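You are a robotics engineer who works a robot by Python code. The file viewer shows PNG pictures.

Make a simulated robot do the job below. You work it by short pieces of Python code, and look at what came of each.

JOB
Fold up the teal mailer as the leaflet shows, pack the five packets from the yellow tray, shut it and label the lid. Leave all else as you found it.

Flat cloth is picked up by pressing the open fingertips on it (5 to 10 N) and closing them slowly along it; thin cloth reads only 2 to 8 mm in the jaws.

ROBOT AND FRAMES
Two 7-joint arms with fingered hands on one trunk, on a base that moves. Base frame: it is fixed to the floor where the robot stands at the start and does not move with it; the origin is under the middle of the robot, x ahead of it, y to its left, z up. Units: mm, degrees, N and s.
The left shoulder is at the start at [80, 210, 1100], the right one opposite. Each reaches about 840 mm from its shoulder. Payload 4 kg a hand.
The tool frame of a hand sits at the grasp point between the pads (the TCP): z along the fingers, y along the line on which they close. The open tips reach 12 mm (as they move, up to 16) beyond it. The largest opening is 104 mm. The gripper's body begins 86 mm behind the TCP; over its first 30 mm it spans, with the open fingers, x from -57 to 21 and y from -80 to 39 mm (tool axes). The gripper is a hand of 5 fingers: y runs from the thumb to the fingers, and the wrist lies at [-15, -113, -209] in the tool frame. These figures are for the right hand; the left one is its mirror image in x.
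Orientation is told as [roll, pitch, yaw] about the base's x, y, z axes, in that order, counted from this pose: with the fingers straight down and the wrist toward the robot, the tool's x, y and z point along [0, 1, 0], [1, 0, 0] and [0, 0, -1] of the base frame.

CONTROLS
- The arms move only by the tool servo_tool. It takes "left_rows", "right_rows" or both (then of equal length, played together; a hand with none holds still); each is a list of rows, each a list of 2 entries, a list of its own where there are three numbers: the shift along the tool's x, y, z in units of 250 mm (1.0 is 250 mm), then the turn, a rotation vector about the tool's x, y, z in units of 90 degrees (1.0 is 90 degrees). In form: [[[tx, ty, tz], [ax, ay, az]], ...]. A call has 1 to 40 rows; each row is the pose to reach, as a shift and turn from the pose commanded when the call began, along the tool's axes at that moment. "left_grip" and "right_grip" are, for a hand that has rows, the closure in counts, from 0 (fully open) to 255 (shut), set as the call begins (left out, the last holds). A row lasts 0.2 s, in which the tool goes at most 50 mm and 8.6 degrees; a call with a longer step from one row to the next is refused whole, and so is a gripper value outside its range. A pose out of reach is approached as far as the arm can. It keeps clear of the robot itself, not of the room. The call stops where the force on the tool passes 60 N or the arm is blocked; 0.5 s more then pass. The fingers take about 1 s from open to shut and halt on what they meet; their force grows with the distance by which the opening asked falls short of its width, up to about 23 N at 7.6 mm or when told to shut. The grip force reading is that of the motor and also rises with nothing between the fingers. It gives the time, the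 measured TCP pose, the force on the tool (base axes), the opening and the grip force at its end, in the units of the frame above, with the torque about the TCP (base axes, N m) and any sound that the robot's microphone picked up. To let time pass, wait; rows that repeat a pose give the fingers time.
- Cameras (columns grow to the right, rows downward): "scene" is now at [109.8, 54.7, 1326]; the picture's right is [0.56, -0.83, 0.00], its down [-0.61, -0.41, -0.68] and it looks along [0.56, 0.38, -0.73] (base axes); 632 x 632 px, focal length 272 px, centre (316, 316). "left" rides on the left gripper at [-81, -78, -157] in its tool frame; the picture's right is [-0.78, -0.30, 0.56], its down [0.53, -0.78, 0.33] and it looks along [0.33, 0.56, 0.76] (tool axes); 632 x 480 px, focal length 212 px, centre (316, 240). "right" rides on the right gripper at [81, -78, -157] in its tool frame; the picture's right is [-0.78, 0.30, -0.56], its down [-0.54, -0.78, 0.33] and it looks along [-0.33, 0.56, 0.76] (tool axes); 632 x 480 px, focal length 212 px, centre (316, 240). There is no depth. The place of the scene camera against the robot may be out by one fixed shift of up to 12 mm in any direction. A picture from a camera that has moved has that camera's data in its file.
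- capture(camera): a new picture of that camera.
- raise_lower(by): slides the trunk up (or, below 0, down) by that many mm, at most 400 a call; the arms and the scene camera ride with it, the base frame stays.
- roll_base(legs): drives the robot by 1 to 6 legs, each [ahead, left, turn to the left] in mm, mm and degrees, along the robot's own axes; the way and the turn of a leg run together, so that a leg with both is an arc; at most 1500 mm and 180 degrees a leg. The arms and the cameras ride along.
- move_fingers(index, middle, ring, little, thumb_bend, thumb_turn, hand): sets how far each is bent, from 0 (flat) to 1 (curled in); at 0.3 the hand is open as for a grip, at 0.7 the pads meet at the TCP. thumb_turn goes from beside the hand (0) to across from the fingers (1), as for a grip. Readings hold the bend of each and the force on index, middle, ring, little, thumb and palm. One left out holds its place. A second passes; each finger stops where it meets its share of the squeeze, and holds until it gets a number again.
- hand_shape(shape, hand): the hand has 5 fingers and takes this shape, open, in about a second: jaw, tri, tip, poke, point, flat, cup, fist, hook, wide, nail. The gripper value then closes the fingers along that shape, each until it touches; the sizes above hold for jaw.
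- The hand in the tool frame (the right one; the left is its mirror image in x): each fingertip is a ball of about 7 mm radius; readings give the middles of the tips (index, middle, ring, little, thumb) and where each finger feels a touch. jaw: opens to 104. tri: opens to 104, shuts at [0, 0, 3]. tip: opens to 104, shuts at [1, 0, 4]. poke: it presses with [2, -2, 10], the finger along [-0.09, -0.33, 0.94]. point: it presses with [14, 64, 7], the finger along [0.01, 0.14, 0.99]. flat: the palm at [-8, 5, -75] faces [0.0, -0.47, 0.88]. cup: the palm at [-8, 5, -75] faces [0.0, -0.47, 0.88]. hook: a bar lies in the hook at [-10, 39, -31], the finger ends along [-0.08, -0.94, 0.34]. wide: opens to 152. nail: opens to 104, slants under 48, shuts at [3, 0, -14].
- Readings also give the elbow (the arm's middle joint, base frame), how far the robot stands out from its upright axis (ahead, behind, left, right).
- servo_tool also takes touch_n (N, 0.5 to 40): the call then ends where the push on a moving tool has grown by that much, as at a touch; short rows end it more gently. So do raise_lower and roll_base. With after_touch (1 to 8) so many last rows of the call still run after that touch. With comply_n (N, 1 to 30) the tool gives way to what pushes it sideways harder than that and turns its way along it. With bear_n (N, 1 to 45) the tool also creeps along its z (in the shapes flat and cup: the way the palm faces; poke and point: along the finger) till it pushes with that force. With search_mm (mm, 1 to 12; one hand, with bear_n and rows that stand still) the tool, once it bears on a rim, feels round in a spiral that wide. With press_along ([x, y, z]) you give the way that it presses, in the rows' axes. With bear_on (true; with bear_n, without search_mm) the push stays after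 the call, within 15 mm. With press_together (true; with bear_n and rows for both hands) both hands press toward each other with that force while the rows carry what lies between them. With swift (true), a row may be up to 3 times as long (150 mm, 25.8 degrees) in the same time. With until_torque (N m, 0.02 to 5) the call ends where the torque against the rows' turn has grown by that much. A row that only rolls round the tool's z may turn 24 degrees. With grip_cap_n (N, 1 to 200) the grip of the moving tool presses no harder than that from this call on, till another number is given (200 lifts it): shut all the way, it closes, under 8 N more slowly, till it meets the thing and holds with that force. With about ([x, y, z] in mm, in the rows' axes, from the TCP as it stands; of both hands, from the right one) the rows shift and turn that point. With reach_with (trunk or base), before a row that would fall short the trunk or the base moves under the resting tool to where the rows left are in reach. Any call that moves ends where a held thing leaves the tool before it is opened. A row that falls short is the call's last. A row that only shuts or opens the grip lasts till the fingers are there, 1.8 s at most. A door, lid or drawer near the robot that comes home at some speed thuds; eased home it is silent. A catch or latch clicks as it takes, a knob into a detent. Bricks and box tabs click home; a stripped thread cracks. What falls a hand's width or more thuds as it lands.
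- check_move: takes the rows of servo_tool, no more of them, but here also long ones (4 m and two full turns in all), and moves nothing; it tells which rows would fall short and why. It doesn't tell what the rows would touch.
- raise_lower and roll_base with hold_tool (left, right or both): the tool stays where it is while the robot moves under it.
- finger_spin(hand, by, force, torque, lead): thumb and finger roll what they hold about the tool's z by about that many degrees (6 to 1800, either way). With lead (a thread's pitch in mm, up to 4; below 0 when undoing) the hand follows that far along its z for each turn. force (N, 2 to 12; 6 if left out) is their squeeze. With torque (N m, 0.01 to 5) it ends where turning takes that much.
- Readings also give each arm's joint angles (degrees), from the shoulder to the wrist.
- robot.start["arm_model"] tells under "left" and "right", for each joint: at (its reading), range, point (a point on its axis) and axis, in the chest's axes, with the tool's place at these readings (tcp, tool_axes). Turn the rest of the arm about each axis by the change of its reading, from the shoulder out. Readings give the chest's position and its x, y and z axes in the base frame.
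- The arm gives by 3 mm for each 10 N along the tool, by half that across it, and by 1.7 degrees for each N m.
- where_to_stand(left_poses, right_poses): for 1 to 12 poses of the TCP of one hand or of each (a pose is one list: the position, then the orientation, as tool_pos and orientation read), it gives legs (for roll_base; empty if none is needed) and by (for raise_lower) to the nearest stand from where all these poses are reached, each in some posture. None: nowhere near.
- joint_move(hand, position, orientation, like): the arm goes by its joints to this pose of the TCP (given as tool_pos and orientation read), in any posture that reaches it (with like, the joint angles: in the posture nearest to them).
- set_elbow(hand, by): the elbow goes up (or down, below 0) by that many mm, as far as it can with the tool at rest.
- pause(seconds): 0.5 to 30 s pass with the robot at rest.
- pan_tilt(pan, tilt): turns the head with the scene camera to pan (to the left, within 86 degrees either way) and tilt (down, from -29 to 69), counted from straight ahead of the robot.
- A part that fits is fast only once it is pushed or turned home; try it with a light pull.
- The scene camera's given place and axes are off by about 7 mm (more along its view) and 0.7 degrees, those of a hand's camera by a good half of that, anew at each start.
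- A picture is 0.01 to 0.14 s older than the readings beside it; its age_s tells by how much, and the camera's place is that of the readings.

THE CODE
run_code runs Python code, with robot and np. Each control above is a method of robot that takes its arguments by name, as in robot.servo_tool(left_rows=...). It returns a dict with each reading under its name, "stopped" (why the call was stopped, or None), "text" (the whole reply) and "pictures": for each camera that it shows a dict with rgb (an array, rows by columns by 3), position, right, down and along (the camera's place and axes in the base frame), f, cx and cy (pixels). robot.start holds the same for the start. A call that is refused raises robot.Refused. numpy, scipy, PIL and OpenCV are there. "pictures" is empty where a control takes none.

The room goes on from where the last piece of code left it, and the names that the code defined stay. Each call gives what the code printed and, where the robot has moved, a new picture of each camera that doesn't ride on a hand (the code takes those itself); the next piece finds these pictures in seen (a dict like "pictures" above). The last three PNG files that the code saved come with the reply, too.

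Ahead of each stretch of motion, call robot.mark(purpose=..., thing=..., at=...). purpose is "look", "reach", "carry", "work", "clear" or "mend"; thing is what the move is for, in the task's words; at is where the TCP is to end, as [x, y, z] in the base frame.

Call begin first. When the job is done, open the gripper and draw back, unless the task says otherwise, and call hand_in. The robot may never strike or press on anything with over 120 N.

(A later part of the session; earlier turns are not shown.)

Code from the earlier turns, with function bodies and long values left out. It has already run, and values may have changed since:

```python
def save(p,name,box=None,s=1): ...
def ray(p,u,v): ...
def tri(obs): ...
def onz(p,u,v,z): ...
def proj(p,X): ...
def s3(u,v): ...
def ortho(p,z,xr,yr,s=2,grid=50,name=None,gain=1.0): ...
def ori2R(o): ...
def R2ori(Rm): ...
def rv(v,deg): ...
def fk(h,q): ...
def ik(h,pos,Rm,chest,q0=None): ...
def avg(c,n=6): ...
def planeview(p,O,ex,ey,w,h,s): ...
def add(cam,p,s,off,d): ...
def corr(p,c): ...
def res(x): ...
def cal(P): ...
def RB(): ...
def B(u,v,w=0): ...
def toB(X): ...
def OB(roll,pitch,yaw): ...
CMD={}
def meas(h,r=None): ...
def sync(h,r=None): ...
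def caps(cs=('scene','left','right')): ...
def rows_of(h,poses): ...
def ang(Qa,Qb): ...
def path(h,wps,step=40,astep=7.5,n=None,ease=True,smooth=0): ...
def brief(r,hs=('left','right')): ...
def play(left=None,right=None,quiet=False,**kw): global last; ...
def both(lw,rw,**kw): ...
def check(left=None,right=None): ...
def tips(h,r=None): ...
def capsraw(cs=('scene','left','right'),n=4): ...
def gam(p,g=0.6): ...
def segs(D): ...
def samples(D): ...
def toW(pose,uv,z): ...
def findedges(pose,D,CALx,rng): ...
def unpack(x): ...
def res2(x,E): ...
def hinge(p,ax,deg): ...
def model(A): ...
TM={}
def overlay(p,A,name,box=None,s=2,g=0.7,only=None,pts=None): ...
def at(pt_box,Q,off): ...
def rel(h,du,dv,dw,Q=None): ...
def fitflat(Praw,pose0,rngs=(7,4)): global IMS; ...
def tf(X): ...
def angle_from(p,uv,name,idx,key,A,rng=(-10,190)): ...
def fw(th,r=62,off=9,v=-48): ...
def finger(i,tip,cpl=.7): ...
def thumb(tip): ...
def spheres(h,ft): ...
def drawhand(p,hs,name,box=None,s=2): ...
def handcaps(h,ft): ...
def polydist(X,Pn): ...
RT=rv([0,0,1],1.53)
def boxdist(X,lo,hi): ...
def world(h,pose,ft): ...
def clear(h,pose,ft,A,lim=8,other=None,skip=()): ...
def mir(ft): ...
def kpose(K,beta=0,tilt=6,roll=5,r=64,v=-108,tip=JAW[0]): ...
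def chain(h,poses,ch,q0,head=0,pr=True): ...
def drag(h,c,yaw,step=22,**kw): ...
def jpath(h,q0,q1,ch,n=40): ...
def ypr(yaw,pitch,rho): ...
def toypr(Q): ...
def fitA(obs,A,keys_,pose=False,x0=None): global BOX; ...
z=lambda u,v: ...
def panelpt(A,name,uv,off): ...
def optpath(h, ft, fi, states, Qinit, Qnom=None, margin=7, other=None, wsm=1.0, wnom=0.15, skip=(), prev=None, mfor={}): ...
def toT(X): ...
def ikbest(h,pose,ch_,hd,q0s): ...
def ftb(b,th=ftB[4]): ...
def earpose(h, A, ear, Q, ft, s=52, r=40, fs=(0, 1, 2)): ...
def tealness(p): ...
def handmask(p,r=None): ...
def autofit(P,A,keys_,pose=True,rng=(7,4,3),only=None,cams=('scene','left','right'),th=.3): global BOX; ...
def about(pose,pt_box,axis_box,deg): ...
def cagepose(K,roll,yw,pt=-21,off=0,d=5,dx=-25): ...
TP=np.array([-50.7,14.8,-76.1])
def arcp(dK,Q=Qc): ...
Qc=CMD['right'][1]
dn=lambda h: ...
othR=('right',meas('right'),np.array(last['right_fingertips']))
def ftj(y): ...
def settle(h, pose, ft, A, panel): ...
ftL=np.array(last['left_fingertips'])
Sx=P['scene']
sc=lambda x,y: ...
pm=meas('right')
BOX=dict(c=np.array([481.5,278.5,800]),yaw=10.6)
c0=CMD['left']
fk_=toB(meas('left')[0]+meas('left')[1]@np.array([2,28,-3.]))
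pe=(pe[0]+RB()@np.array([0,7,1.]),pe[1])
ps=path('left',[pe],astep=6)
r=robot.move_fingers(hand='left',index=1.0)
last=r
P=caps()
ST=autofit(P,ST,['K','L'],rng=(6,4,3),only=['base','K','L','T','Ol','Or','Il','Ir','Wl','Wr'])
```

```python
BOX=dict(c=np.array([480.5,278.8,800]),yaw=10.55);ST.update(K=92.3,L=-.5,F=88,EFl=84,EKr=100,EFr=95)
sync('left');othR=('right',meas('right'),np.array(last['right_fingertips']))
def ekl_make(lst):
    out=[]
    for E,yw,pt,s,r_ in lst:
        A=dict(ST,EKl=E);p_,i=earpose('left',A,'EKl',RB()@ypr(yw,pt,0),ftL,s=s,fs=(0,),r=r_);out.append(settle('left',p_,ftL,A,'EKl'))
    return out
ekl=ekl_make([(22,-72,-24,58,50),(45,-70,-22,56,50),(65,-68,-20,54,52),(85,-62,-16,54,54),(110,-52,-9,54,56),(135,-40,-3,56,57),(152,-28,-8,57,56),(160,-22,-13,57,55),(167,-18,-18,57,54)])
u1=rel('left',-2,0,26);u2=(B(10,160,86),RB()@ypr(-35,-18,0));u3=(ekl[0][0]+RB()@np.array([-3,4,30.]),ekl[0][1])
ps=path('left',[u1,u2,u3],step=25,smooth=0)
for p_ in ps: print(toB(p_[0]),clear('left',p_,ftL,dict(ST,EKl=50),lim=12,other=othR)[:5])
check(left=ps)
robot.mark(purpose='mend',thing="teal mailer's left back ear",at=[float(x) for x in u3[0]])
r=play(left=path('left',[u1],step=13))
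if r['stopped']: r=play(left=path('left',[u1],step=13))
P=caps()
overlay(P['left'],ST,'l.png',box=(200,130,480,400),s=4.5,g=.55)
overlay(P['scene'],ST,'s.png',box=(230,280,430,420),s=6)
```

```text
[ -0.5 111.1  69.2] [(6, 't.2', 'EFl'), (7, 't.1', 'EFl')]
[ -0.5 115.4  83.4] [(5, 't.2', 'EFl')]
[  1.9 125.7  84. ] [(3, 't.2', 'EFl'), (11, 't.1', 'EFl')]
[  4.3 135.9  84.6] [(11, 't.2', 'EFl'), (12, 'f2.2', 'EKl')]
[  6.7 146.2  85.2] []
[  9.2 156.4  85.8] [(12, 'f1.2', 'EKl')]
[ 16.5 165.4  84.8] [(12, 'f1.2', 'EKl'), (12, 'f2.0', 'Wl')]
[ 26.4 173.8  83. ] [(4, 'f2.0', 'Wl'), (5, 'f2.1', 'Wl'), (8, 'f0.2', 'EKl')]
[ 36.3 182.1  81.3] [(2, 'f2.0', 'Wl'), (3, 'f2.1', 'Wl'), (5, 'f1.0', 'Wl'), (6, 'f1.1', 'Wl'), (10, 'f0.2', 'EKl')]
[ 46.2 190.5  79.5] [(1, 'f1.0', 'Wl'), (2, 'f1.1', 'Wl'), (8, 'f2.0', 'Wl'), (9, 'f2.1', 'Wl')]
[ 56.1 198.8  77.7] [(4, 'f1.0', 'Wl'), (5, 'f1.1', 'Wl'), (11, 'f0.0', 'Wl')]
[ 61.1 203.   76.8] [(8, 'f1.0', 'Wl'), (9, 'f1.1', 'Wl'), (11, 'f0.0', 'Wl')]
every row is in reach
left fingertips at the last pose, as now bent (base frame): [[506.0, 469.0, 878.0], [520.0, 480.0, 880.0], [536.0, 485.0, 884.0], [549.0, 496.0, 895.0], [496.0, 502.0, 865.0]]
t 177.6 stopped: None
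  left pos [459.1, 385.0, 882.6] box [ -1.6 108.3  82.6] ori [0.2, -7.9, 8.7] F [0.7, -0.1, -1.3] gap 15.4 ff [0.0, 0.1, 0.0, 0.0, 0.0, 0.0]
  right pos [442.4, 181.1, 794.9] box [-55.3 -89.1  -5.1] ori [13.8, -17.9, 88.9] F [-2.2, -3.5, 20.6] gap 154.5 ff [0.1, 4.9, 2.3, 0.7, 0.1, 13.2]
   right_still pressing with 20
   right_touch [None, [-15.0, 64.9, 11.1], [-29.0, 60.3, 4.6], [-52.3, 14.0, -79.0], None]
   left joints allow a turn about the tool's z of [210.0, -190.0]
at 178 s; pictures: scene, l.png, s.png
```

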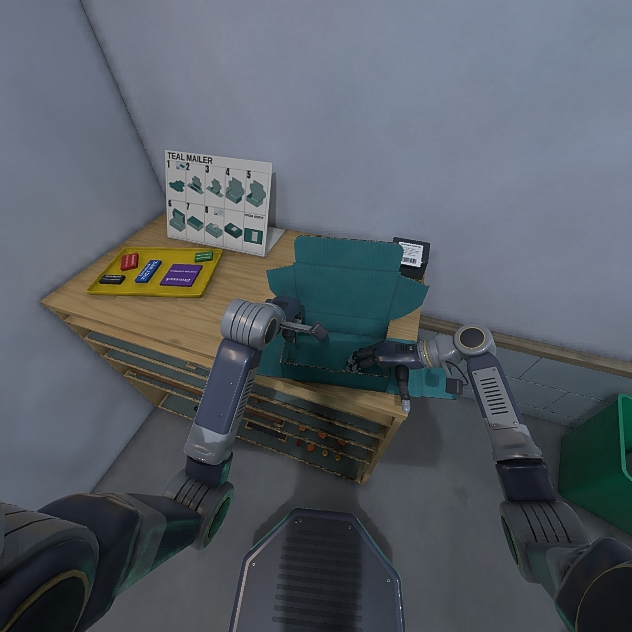

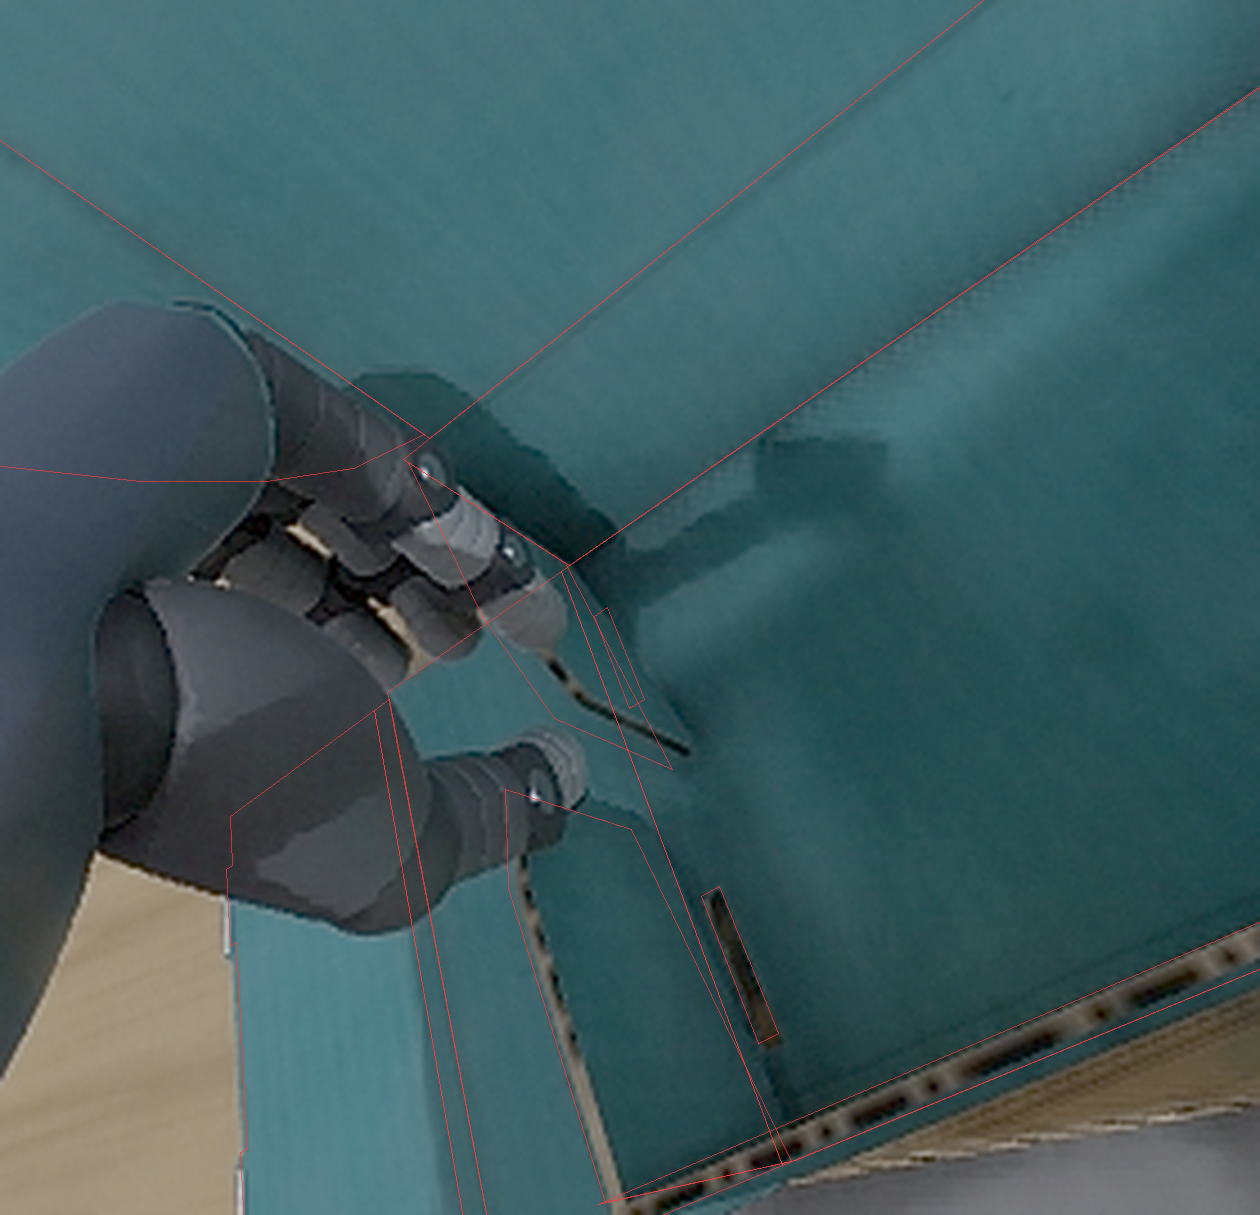

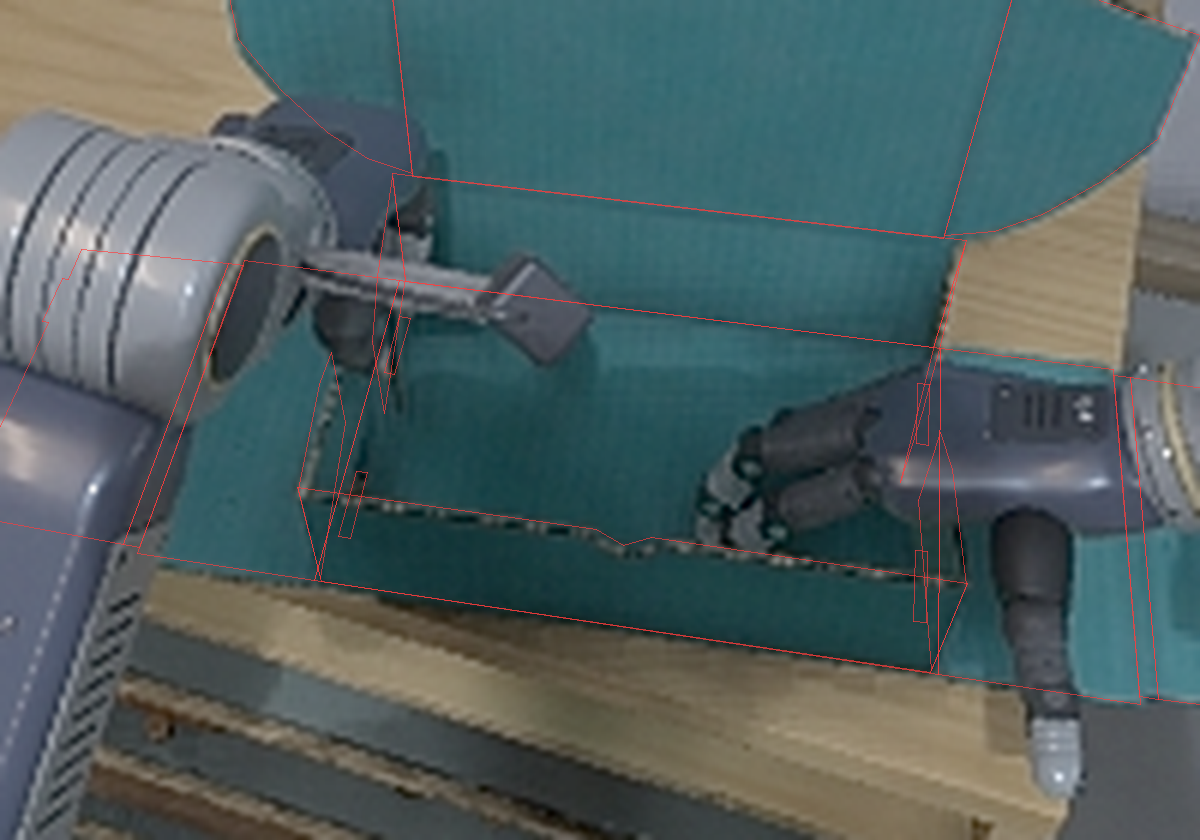

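```python
ekl=ekl_make([(88,-36,-10,54,52),(110,-38,-8,54,54),(135,-36,-3,56,56),(152,-28,-8,57,56),(160,-22,-13,57,55),(167,-18,-18,57,54)])
u3=(ekl[0][0]+RB()@np.array([0,1,29.]),ekl[0][1])
ps=path('left',[u3,ekl[0]],step=20,astep=7)
for p_ in ps: print(toB(p_[0]),clear('left',p_,ftL,dict(ST,EKl=99),lim=10,other=othR)[:5])
robot.mark(purpose='mend',thing="teal mailer's left back ear",at=[float(x) for x in ekl[0][0]])
r=play(left=ps,left_grip=215)
print(toB(tips('left')),last['left_fingertips'])
if max(r['left_finger forces'])<1 and not r['stopped']:
    robot.mark(purpose='work',thing="teal mailer's left back ear",at=[float(x) for x in ekl[-1][0]])
    play(left=path('left',ekl[1:],step=12,astep=6),touch_n=6)
P=caps();ST['EKl']=167
overlay(P['left'],ST,'l.png',box=(200,130,480,400),s=4.5,g=.55)
overlay(P['scene'],ST,'s.png',box=(230,280,430,420),s=6)
overlay(P['right'],ST,'r.png',box=(270,70,450,230),s=6,g=.55)
```

```text
[ -0.4 115.2  82.9] [(5, 't.2', 'EFl'), (7, 'f0.2', 'EKl')]
[  1.9 123.4  82.5] [(2, 't.2', 'EFl'), (5, 'f0.2', 'EKl')]
[  4.1 131.6  82.1] [(6, 'f0.2', 'EKl'), (7, 't.2', 'EFl')]
[  6.4 139.8  81.7] [(10, 'f0.2', 'EKl')]
[  8.7 148.   81.3] []
[ 10.8 155.3  79.2] []
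[ 10.8 154.7  61. ] []
[ 10.8 154.4  52. ] [(9, 'f0.1', 'EKl')]
t 179.9 stopped: None
  left pos [461.9, 431.7, 850.9] box [  9.7 153.7  50.9] ori [0.0, -9.9, -25.6] F [0.3, 0.2, -0.2] gap 23.4 ff [0.0, 0.0, 0.0, 0.1, 0.0, 0.0]
  right pos [442.4, 181.2, 795.0] box [-55.3 -89.   -5. ] ori [13.7, -17.8, 88.9] F [-2.5, -2.8, 19.9] gap 154.5 ff [0.0, 5.0, 2.3, 0.7, 0.0, 13.2]
   right_still pressing with 20
   right_touch [None, [-15.1, 65.3, 10.1], [-28.7, 60.3, 4.2], [-52.1, 13.7, -78.8], None]
   left joints allow a turn about the tool's z of [160.0, -230.0]
[[ 21.9 137.   49.5]
 [ 32.1 151.4  50.4]
 [ 42.7 163.9  53.7]
 [ 50.4 175.9  66.7]
 [ -6.4 164.2  44. ]] [[-6.3, 19.1, 4.8], [11.3, 19.1, 3.8], [27.7, 20.8, 0.8], [41.9, 22.2, -12.2], [-1.0, -20.1, 3.5]]
t 183.7 stopped: None
  left pos [494.9, 363.3, 851.9] box [29.6 80.4 51.9] ori [0.0, -18.0, -7.4] F [-1.6, -0.3, 0.3] gap 23.3 ff [0.0, 1.6, 0.7, 0.1, 0.0, 0.0]
  right pos [442.5, 181.4, 794.9] box [-55.2 -88.8  -5.1] ori [13.7, -17.7, 88.9] F [-0.7, -1.3, 19.4] gap 154.5 ff [0.0, 4.4, 2.4, 0.7, 0.0, 13.1]
   left_touch [None, [12.8, 42.5, -6.8], [29.8, 39.2, -9.3], None, None]
   right_still pressing with 20
   right_touch [None, [-16.0, 64.6, 9.7], [-29.8, 59.9, 4.5], [-52.3, 14.8, -78.6], None]
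   left joints allow a turn about the tool's z of [190.0, -200.0]
at 184 s; pictures: scene, l.png, s.png, r.png
```

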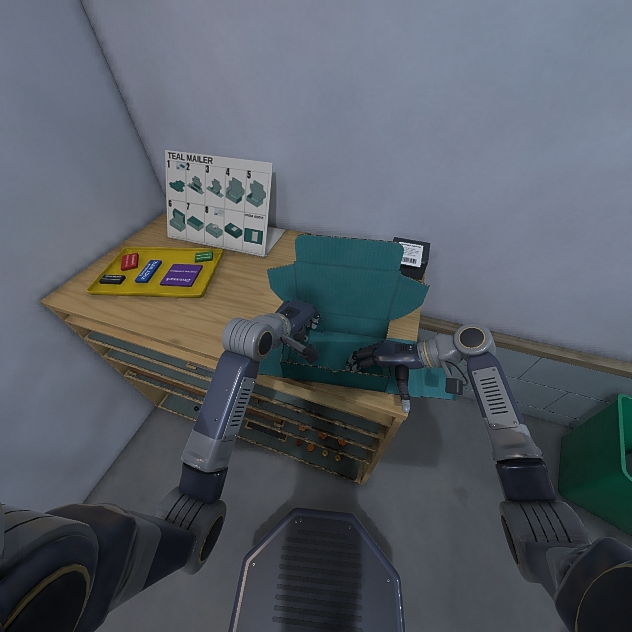

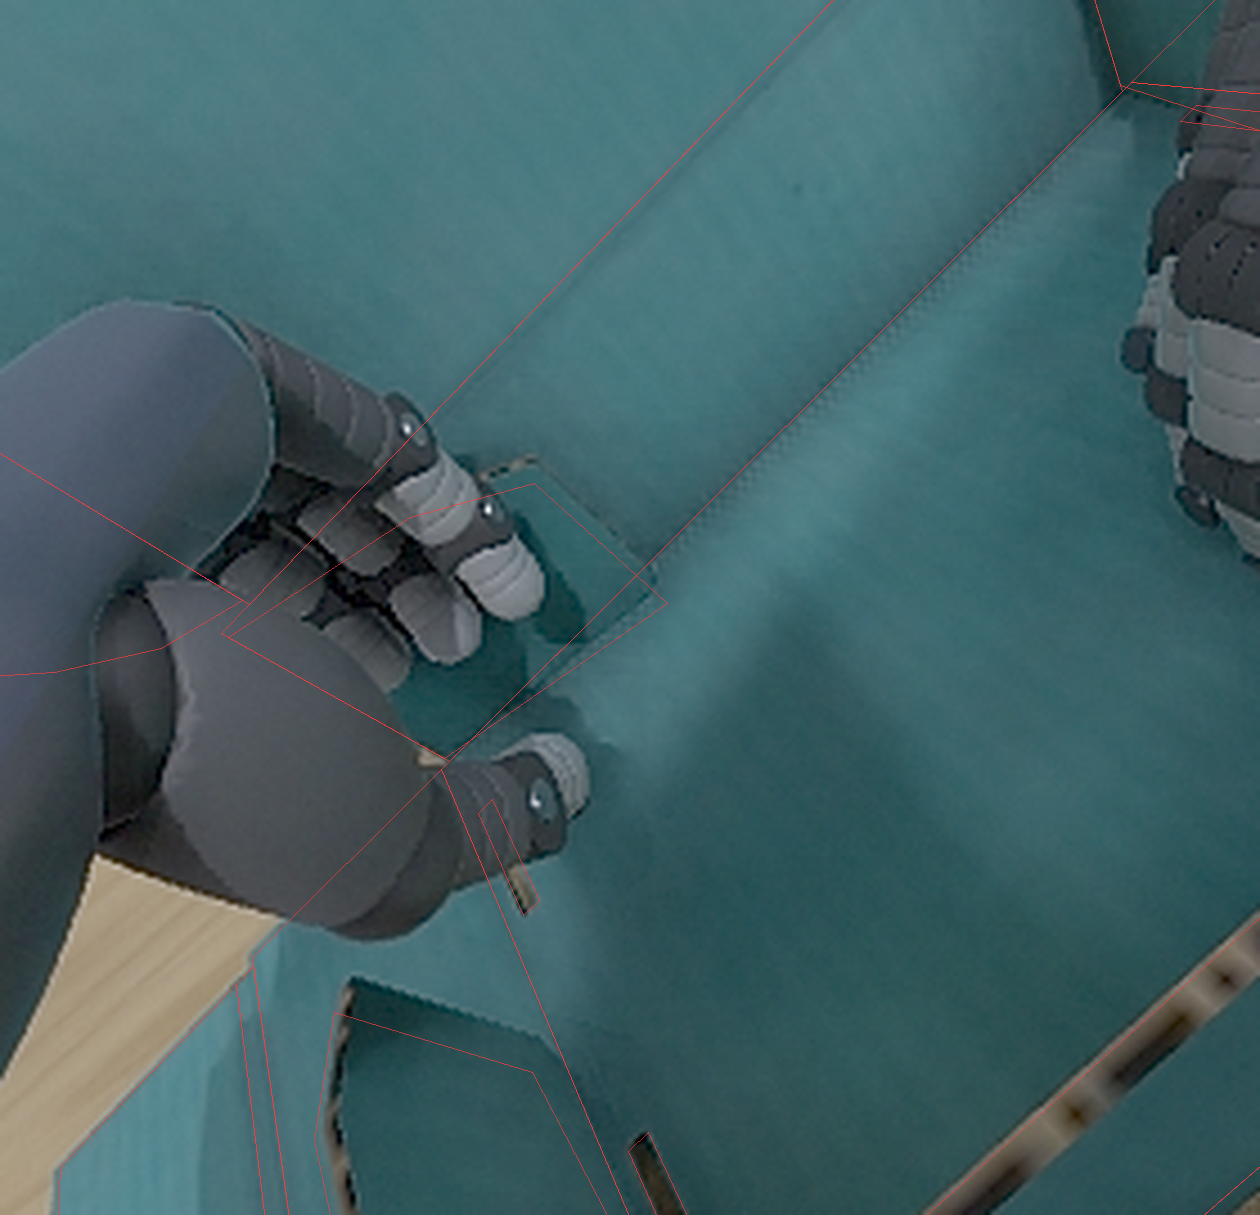

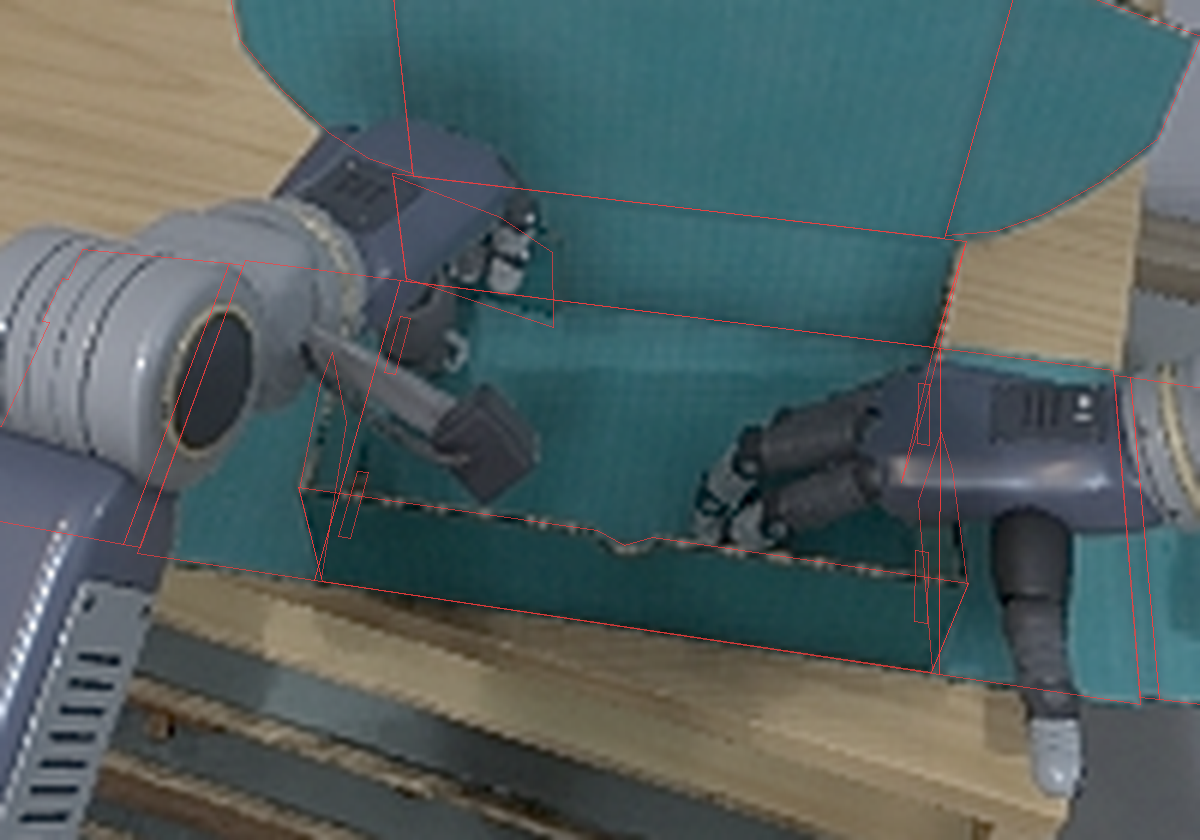

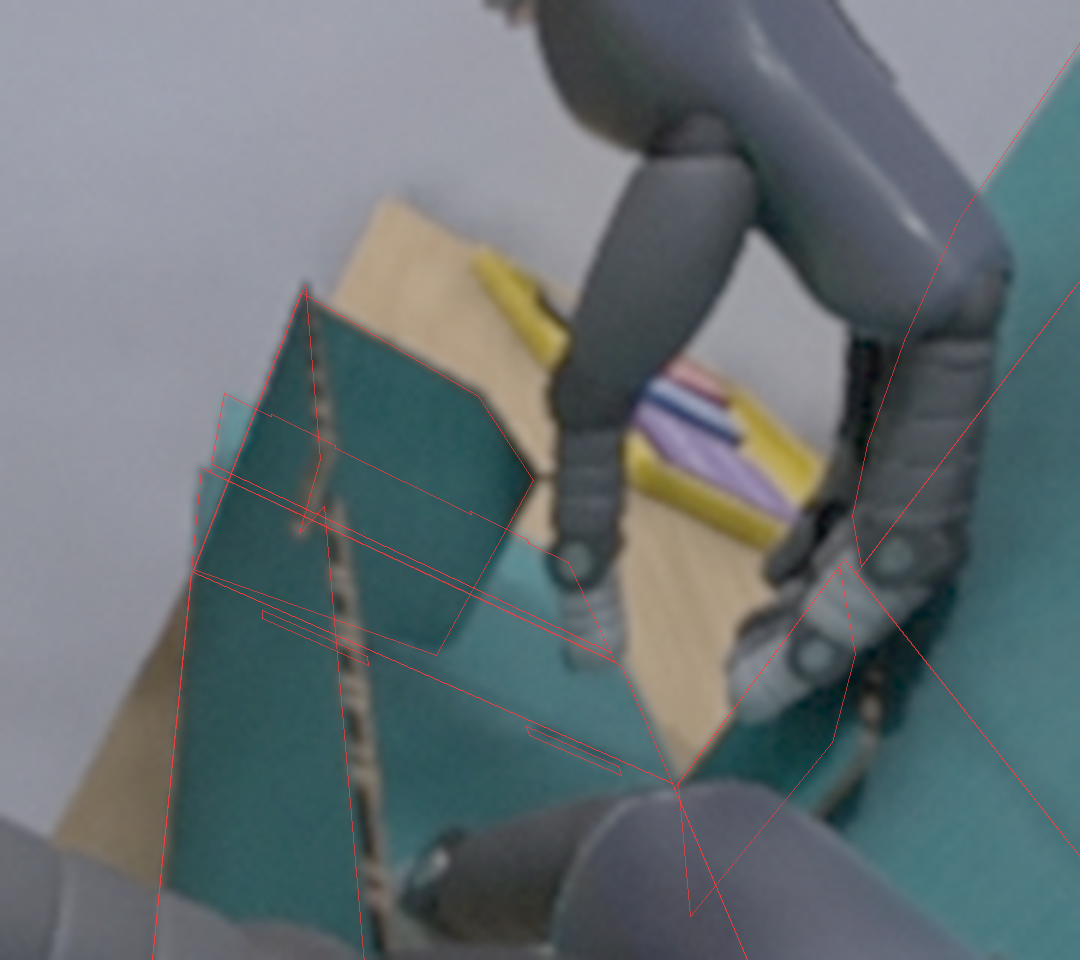

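```python
ST.update(EKl=86,EFl=86,F=87)
for uv in[(-73.5,278),(-76,206),(-79,199),(-79,124)]: print(uv,toT(B(*uv)))
ftS=mir(ftj(38))
def wallA(A,sd,O,S,I): return dict(A,**{'O'+sd:O,'S'+sd:S,'I'+sd:I})
def wallpose(h,A,u,d,yw,pt,ft,fi=1,ro=0,st=True):
    sd=h[0];sg=1 if sd=='l' else -1
    c=panelpt(A,'I'+sd,(u,sg*(206+d)),-8.2);p_=at(c,RB()@ypr(yw,pt,ro),ft[fi])
    return settle2(h,p_,ft,A,'I'+sd) if st else p_
def settle2(h,pose,ft,A,panel,far=40):
    S_,N_=spheres(h,ft);Pn=model(A)[panel];n=RB()@TM[panel][:3,2];m=np.array([x[0]=='f' for x in N_])
    for d in np.arange(far,-14,-.5):
        p=pose[0]-n*d;X=toB(p+S_[m,:3]@pose[1].T)
        if (polydist(X,Pn)-S_[m,3]).min()<=.2: break
    return (p,pose[1])
def cornerpose(gap,w,yw=-20,pt=-72,v=254):
    Q=RB()@ypr(yw,pt,0);p_=at((-80,v,w),Q,ftS[1]);X,r_,N_=world('left',p_,ftS)
    dx=(toT(X)[:,0]+r_).max();return (p_[0]-RT[:,0]*(dx+gap),Q)
c1=cornerpose(25,-24);c2=cornerpose(2.5,-20);c3=cornerpose(2.5,11)
for p_ in(c1,c2,c3): print(toB(p_[0]),toB(p_[0]+ftS@p_[1].T)[:3].round(0).tolist(),clear('left',p_,ftS,ST,lim=12)[:6])
lw=[];lwA=[]
for O,u,d,yw,pt in[(12,-62,52,-26,-70),(24,-44,55,-42,-64),(38,-24,56,-60,-56),(54,-10,56,-76,-52),(70,-6,55,-84,-50),(90,-6,54,-88,-46)]:
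    A=wallA(ST,'l',O,5,5);p_=wallpose('left',A,u,d,yw,pt,ftS);lw.append(p_);lwA.append(A)
    print(O,toB(p_[0]),toB(p_[0]+p_[1]@ftS[1]),clear('left',p_,ftS,A,lim=14,other=othR)[:6])
x1=(B(22,92,92),RB()@ypr(-18,-20,0));x2=(B(-40,170,112),RB()@ypr(-20,-34,0));x3=(B(-135,255,50),RB()@ypr(-20,-58,0));x4=(c1[0]+RB()@np.array([-18,4,25]),c1[1])
ps=path('left',[x1,x2,x3,x4,c1],smooth=1)
for p_ in ps: print(toB(p_[0]),clear('left',p_,ftS,ST,lim=12,other=othR)[:4])
pp=path('left',[x1,x2,x3,x4,c1,c2,c3]+lw,step=48,astep=8.4);print(len(pp));check(left=pp)
```

```text
(-73.5, 278) [-17.9 450.6 800. ]
(-76, 206) [ -9.1 379.1 800. ]
(-79, 199) [-11.  371.7 800. ]
(-79, 124) [  0.8 297.6 800. ]
[-110.8  250.6  -58.8] [[-98.0, 240.0, -24.0], [-93.0, 256.0, -24.0], [-89.0, 273.0, -22.0]] []
[-88.6 247.1 -54.8] [[-76.0, 237.0, -20.0], [-70.0, 252.0, -20.0], [-67.0, 269.0, -18.0]] [(0, 'f2.1', 'Il'), (1, 'f1.1', 'Il'), (1, 'f2.2', 'Il'), (3, 'f1.2', 'Il'), (3, 'f2.2', 'table'), (4, 'f1.2', 'table')]
[-88.6 247.1 -23.8] [[-76.0, 237.0, 11.0], [-70.0, 252.0, 11.0], [-67.0, 269.0, 13.0]] [(2, 'f0.2', 'Il'), (2, 'f1.2', 'Il'), (4, 'f2.2', 'Il'), (8, 'f1.2', 'table'), (9, 'f2.2', 'table'), (11, 'f0.2', 'table')]
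12 [-81.8 258.  -17.6] [-62.  261.   16.6] [(0, 'f0.1', 'Il'), (1, 'f0.2', 'Il'), (2, 'f1.1', 'Il'), (4, 'f1.2', 'Il'), (10, 'f1.2', 'table'), (10, 'f2.1', 'Il')]
24 [-66.4 264.1  11.2] [-44.  259.2  43.5] [(0, 'f0.1', 'Il'), (1, 'f0.0', 'Il'), (3, 'f0.2', 'Il'), (7, 'f1.1', 'Il'), (10, 'f1.2', 'Il'), (11, 'f1.0', 'Il')]
38 [-45.9 256.8  50.2] [-24.  241.4  79.4] [(0, 'f0.1', 'Il'), (1, 'f0.2', 'Il'), (6, 'f1.1', 'Il'), (7, 'f0.0', 'Il'), (7, 'f1.2', 'Il'), (9, 't.2', 'table')]
54 [-27.3 231.7  84.3] [-10.  209.  111.8] [(0, 'f0.1', 'Il'), (1, 'f0.2', 'Il'), (3, 'f1.1', 'Il'), (5, 'f1.2', 'Il'), (10, 'f2.1', 'Il'), (10, 'f2.2', 'Il')]
70 [-20.1 196.9 104.1] [ -6.  171.1 130.6] [(0, 'f0.2', 'Il'), (2, 'f1.2', 'Il'), (3, 'f0.1', 'Il'), (4, 'f1.1', 'Il'), (4, 'f2.2', 'Il'), (9, 'f2.1', 'Il')]
90 [-18.3 151.1 113.1] [ -6.  122.6 137.7] [(0, 'f0.2', 'Il'), (0, 'f1.2', 'Il'), (3, 'f2.2', 'Il'), (7, 'f0.1', 'Il'), (7, 'f1.1', 'Il'), (11, 'f2.1', 'Il')]
[24.4 88.5 71.3] [(-4, 'f2.1', 'L'), (-3, 'f2.2', 'L'), (-2, 'f3.2', 'Wl'), (0, 'f1.1', 'L')]
[ 11.9 104.6  90. ] [(3, 't.2', 'EFl'), (8, 't.1', 'EFl'), (9, 'f2.1', 'Wl'), (11, 'f2.1', 'L')]
[ -7.8 129.5 101.6] [(9, 't.2', 'EFl')]
[-30.3 156.6 105.6] []
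[-53.7 181.4 100.6] []
[-77.9 203.9  87.3] []
[-102.3  225.7   71.4] []
[-122.2  243.9   52.1] []
[-130.9  253.    24.3] []
[-128.9  254.3   -9.6] []
[-121.   252.8  -39.3] []
[-110.8  250.6  -58.8] []
20
every row is in reach
left fingertips at the last pose, as now bent (base frame): [[433.0, 405.0, 923.0], [449.0, 410.0, 923.0], [466.0, 414.0, 926.0], [478.0, 425.0, 936.0], [433.0, 434.0, 896.0]]
at 184 s; pictures: scene
```

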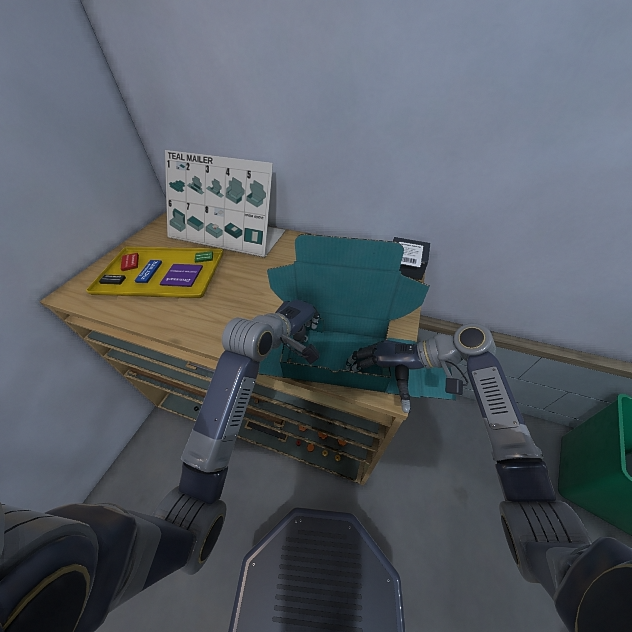

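```python
robot.mark(purpose='reach',thing="teal mailer's left side wall",at=[float(x) for x in c1[0]])
x1=(B(12,92,88),RB()@ypr(-18,-20,0))
play(left=path('left',[x1,x2],smooth=1,ease=False))
pm=meas('right');cb=toB(pm[0]+pm[1]@TP);print('contact',cb)
CMD['right']=(np.array([439.6,181.5,pm[0][2]-6.0]),Qc)
cu=np.array([10,cb[1],62.2])
def relief(dK,dro):
    c=np.array([79,0,1.])+rv([0,1,0],dK)@(cu-[79,0,1.]);return at(c,rv(RB()[:,1],dro)@pm[1],TP)
rr=[relief(0,1),relief(2,-2),relief(4,-5),relief(6,-8)]
ftR=np.array(last['right_fingertips'])
for p_ in rr: print(toB(p_[0]+p_[1]@TP),toB(p_[0]+ftR@p_[1].T)[:3].round(1).tolist())
lp=path('left',[x3,x4,c1],smooth=1)
play(left=lp,right=[CMD['right']]*1+rr,left_grip=151)
pm=meas('right');print('contact',toB(pm[0]+pm[1]@TP));print(toB(tips('right')),last['left_fingertips'])
P=caps();ST.update(K=87,F=85)
ST=autofit(P,ST,['K','L'],rng=(6,4,3),only=['base','K','L','T','Ol','Or','Il','Ir','Wl','Wr'])
overlay(P['left'],ST,'l.png',s=2,g=.6)
overlay(P['scene'],ST,'s.png',box=(200,220,480,420),s=4.5)
overlay(P['right'],ST,'r.png',box=(230,60,530,360),s=4,g=.55)
```

```text
t 185.6 stopped: None
  left pos [409.7, 437.2, 911.6] box [-40.6 168.7 111.6] ori [0.2, -33.9, -9.6] F [0.2, -0.4, 0.0] gap 23.4 ff [0.0, 0.1, 0.0, 0.0, 0.0, 0.0]
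  right pos [442.5, 181.4, 794.9] box [-55.2 -88.8  -5.1] ori [13.7, -17.7, 88.9] F [-0.6, -2.0, 18.8] gap 154.5 ff [0.1, 4.6, 2.5, 0.6, 0.1, 13.1]
   right_still pressing with 20
   right_touch [None, [-16.1, 65.3, 9.7], [-29.0, 59.6, 5.8], [-52.8, 13.3, -79.2], None]
   left joints allow a turn about the tool's z of [250.0, -280.0]
contact [   9.7 -107.    58.4]
[  10.  -107.    62.2] [[-51.2, -32.6, 16.4], [-33.8, -31.3, 13.6], [-18.1, -35.6, 11.4]]
[  12.2 -107.    64.6] [[-46.5, -32.6, 15.6], [-29.0, -31.3, 13.8], [-13.2, -35.6, 12.4]]
[  14.4 -107.    66.9] [[-41.6, -32.6, 14.9], [-24.1, -31.3, 14.0], [-8.2, -35.6, 13.4]]
[  16.8 -107.    69.1] [[-36.5, -32.6, 14.2], [-18.9, -31.3, 14.2], [-3.0, -35.6, 14.5]]
t 186.8 stopped: stopped in row 5 (right hand): the held thing left the tool; the commanded pose is now the measured one
  left pos [342.0, 481.1, 868.4] box [-99.1 224.2  68.4] ori [-0.2, -49.2, -9.1] F [0.8, 0.0, 0.0] gap 61.7 ff [0.0, 0.0, 0.0, 0.1, 0.0, 0.1]
  right pos [448.5, 183.7, 797.9] box [-48.9 -87.6  -2.1] ori [11.0, -18.0, 89.4] F [-0.9, -0.8, 1.5] gap 154.5 ff [0.0, 0.0, 0.0, 0.0, 0.1, 1.8]
   left joints allow a turn about the tool's z of [280.0, -30.0]
   right joints allow a turn about the tool's z of [140.0, -120.0]
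   stopped in row 5 (right hand) the held thing left the tool; the commanded pose is now the measured one
contact [  13.  -106.    64.3]
[[ -44.7  -31.4   14.5]
 [ -27.7  -31.5   10.1]
 [ -11.3  -35.1   11.8]
 [   6.9  -47.3   24.5]
 [-149.5 -142.6   86.9]] [[-6.3, 38.9, 4.3], [11.3, 38.3, 4.4], [28.1, 37.9, 0.9], [42.6, 41.4, -11.6], [0.3, -38.3, 3.3]]
{'K': 89.3, 'L': -2.2} [482.6 279.1 800. ] 10.67 n {'scene': 80, 'left': 112, 'right': 58} {'base': 24, 'K': 11, 'T': 47, 'Wl': 65, 'Ol': 30, 'Il': 22, 'Wr': 36, 'Or': 12, 'Ir': 2, 'L': 1} med err 0.51
at 187 s; pictures: scene, l.png, s.png, r.png
```

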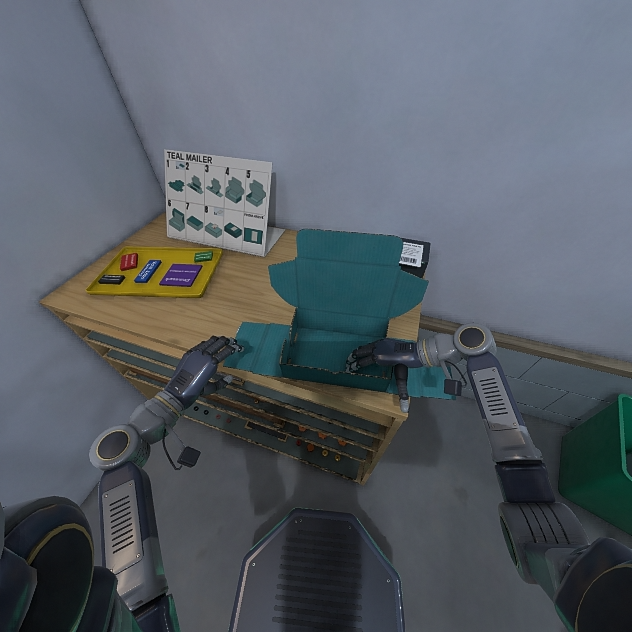

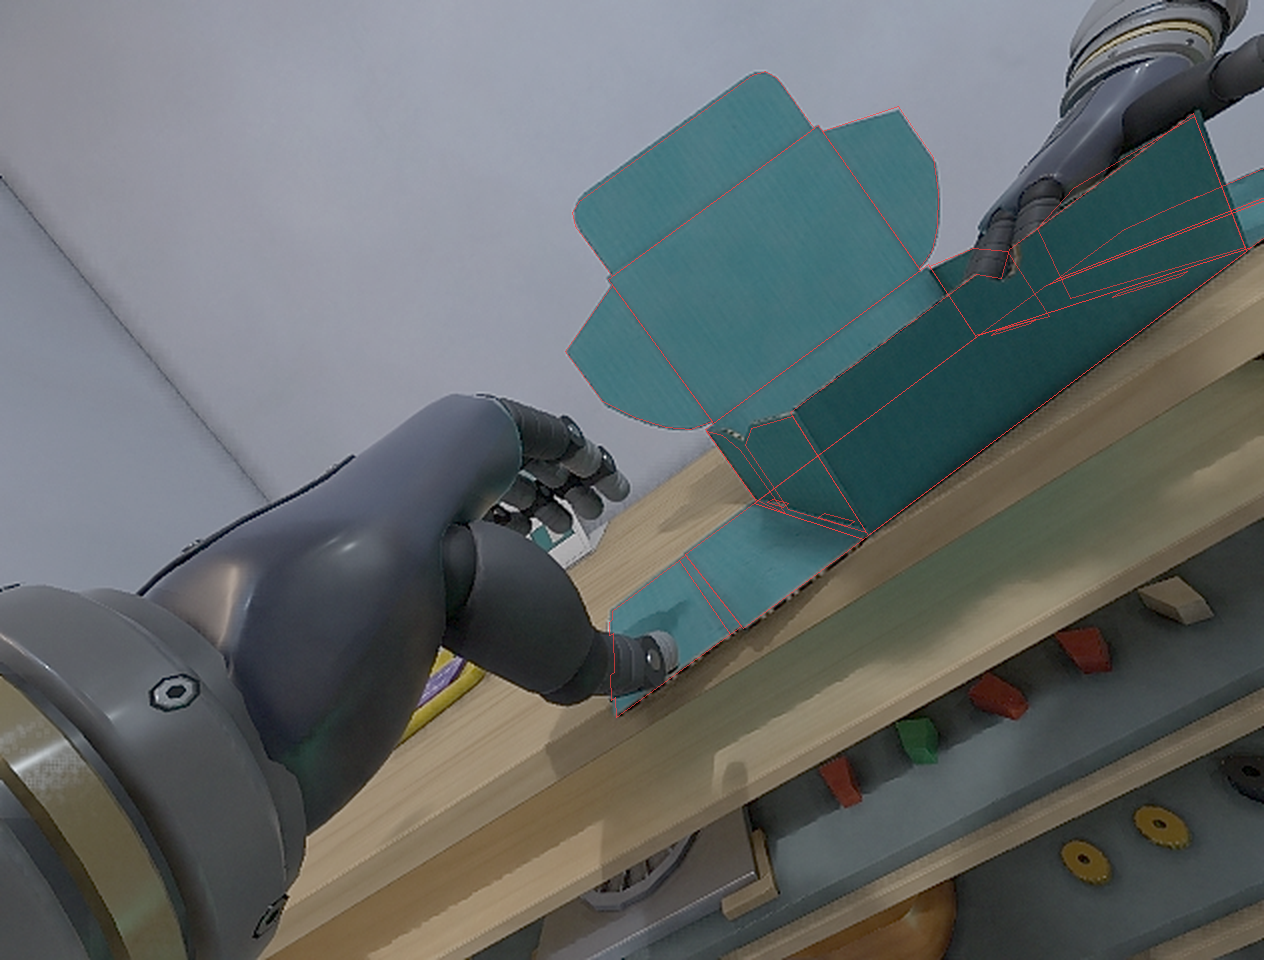

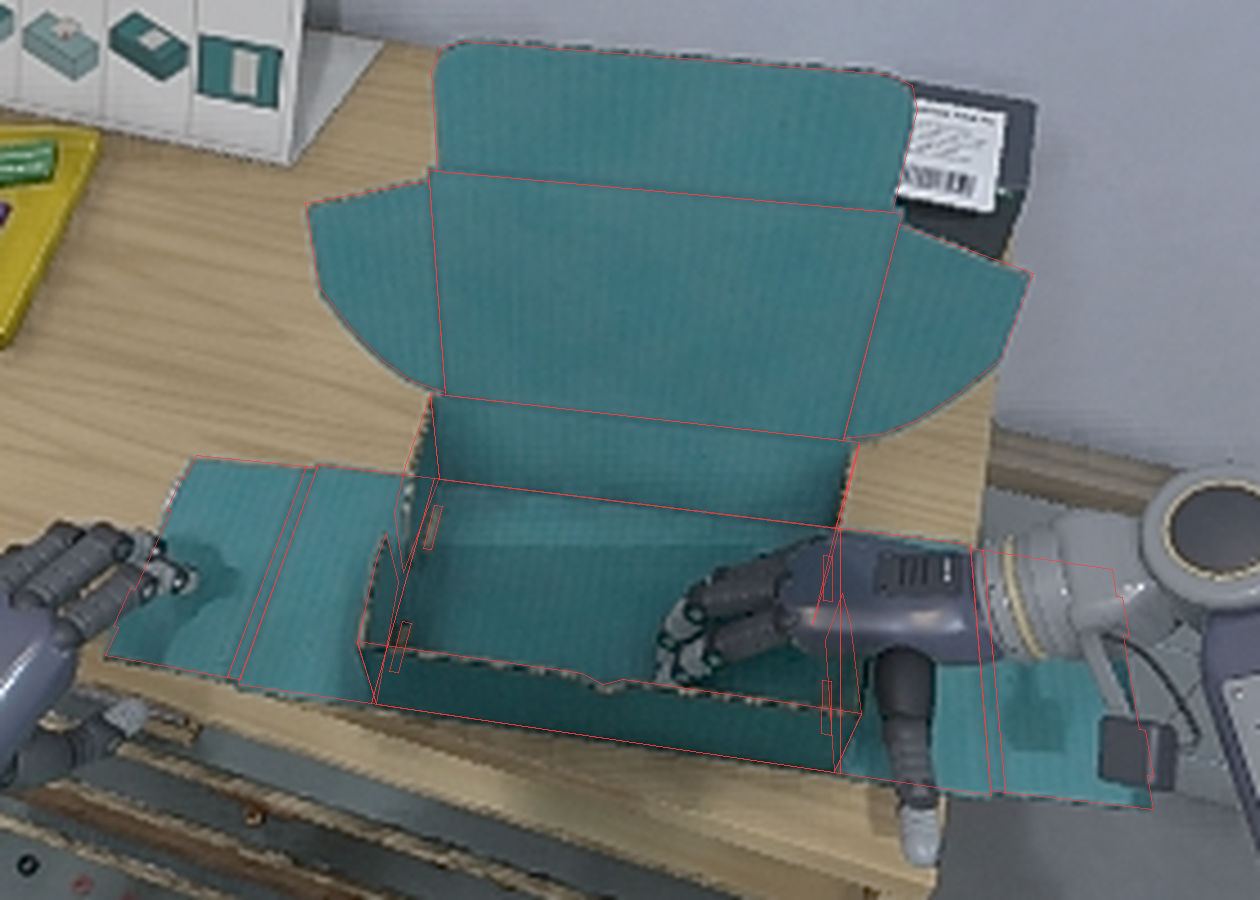

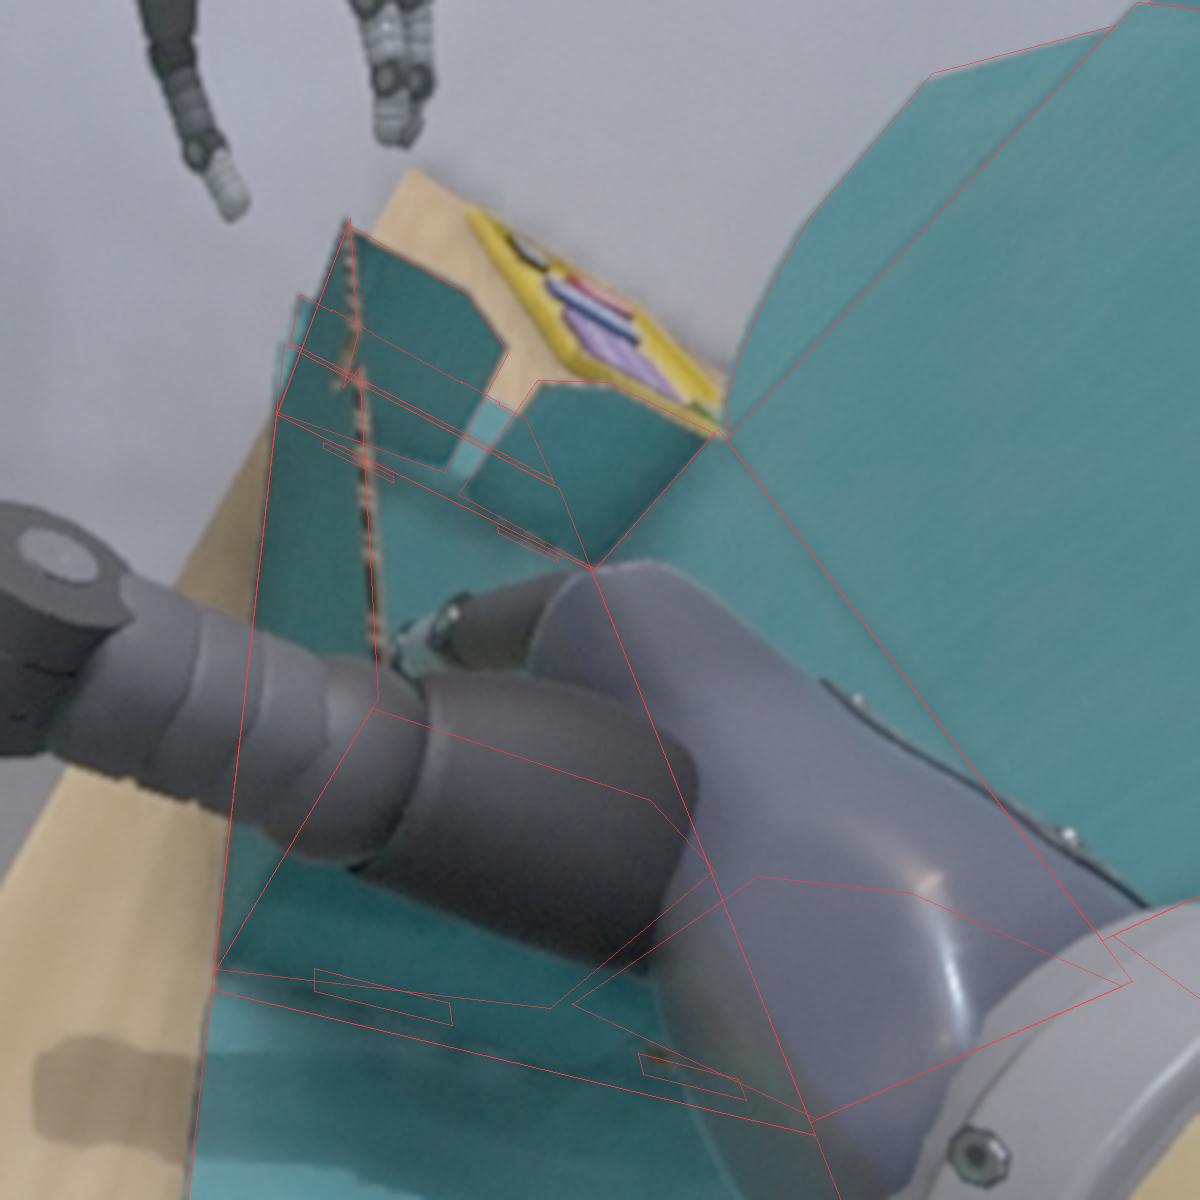

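```python
sync('left');sync('right');pm=meas('right')
cb=toB(pm[0]+pm[1]@TP);rt=at(cb+[2.8,0,3.0],rv(RB()[:,1],-4)@pm[1],TP)
c1=cornerpose(22,-22);x4=(c1[0]+RB()@np.array([-20,4,30]),c1[1]);x3=(B(-128,250,40),RB()@ypr(-20,-60,0))
lp=path('left',[x3,x4,c1],smooth=1)
play(left=lp,right=path('right',[rt],n=3))
hgt=toB(tips('right'))[:3,2]-9;print(hgt)
b_=np.array(last['right_bend'][:3])+(hgt+.5)/46;print(b_)
r=robot.move_fingers(hand='right',index=float(b_[0]),middle=float(b_[1]),ring=float(b_[2]));last=r;brief(r,('right',));print(toB(tips('right')))
play(right=[CMD['right']]*5,bear_n=16,bear_on=True,press_along=dn('right'))
pm=meas('right');print('contact',toB(pm[0]+pm[1]@TP));print(toB(tips('right')))
P=caps();ST.update(K=88,F=85)
ST=autofit(P,ST,['K','L'],rng=(6,4,3),only=['base','K','L','T','Ol','Or','Il','Ir','Wl','Wr'])
overlay(P['left'],ST,'l.png',s=2,g=.6)
overlay(P['scene'],ST,'s.png',box=(200,220,480,420),s=4.5)
```

```text
t 188.6 stopped: None
  left pos [330.3, 502.1, 745.2] box [-108.4  247.3  -54.8] ori [-0.2, -72.0, -9.5] F [-0.8, 0.3, 0.0] gap 61.7 ff [0.0, 0.0, 0.0, 0.0, 0.0, 0.1]
  right pos [455.3, 184.9, 795.4] box [-44.2 -87.5  -4.6] ori [6.9, -18.7, 90.7] F [-0.3, -0.8, 0.8] gap 154.5 ff [0.1, 0.0, 0.1, 0.0, 0.0, 0.8]
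   left joints allow a turn about the tool's z of [70.0, -50.0]
   right joints allow a turn about the tool's z of [150.0, -130.0]
[ 3.2 -0.   2.8]
[0.4 0.3 0.4]
t 189.6 stopped: None
  right pos [455.8, 185.2, 795.6] box [-43.7 -87.3  -4.4] ori [6.7, -18.8, 90.8] F [-0.1, 1.7, 2.6] gap 150.5 ff [1.1, 0.0, 0.2, 0.0, 0.0, 0.9]
   left_mean force [0.07, -0.21, -0.04]
   right_mean force [-0.48, 0.03, 1.63]
   right_touch [[5.1, 46.9, 9.9], None, None, None, None]
[[ -41.9  -39.7    8.3]
 [ -23.8  -32.4    9.3]
 [  -7.3  -42.8    9.1]
 [  10.   -47.1   26.2]
 [-150.6 -142.2   77. ]]
t 190.8 stopped: None
  left pos [329.8, 502.4, 745.1] box [-108.8  247.7  -54.9] ori [-0.2, -71.9, -9.5] F [0.3, 1.3, 0.5] gap 61.7 ff [0.0, 0.0, 0.0, 0.0, 0.0, 0.0]
  right pos [455.4, 187.8, 794.1] box [-43.6 -84.7  -5.9] ori [6.1, -19.9, 91.1] F [-0.9, 2.4, 15.2] gap 149.4 ff [5.9, 0.1, 4.9, 0.1, 0.0, 5.0]
   left_mean force [-0.2, -0.22, -0.01]
   right_mean force [-0.61, 1.29, 11.8]
   right_still pressing with 16
   right_touch [[5.1, 48.9, 8.9], None, [-30.8, 54.1, 7.2], None, None]
   right joints allow a turn about the tool's z of [150.0, -120.0]
contact [  12.4 -104.3   65.2]
[[ -42.1  -37.8    6.9]
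 [ -24.   -30.     9. ]
 [  -8.6  -41.2    8.5]
 [   9.7  -44.9   26.1]
 [-151.5 -141.1   73.1]]
{'K': 87.0, 'L': -1.2} [482.4 278.6 800. ] 10.99 n {'scene': 82, 'left': 40, 'right': 19} {'base': 14, 'K': 5, 'T': 45, 'Wl': 31, 'Ol': 11, 'Il': 13, 'Wr': 19, 'Or': 1, 'Ir': 1, 'L': 1} med err 0.32
at 191 s; pictures: scene, l.png, s.png
```

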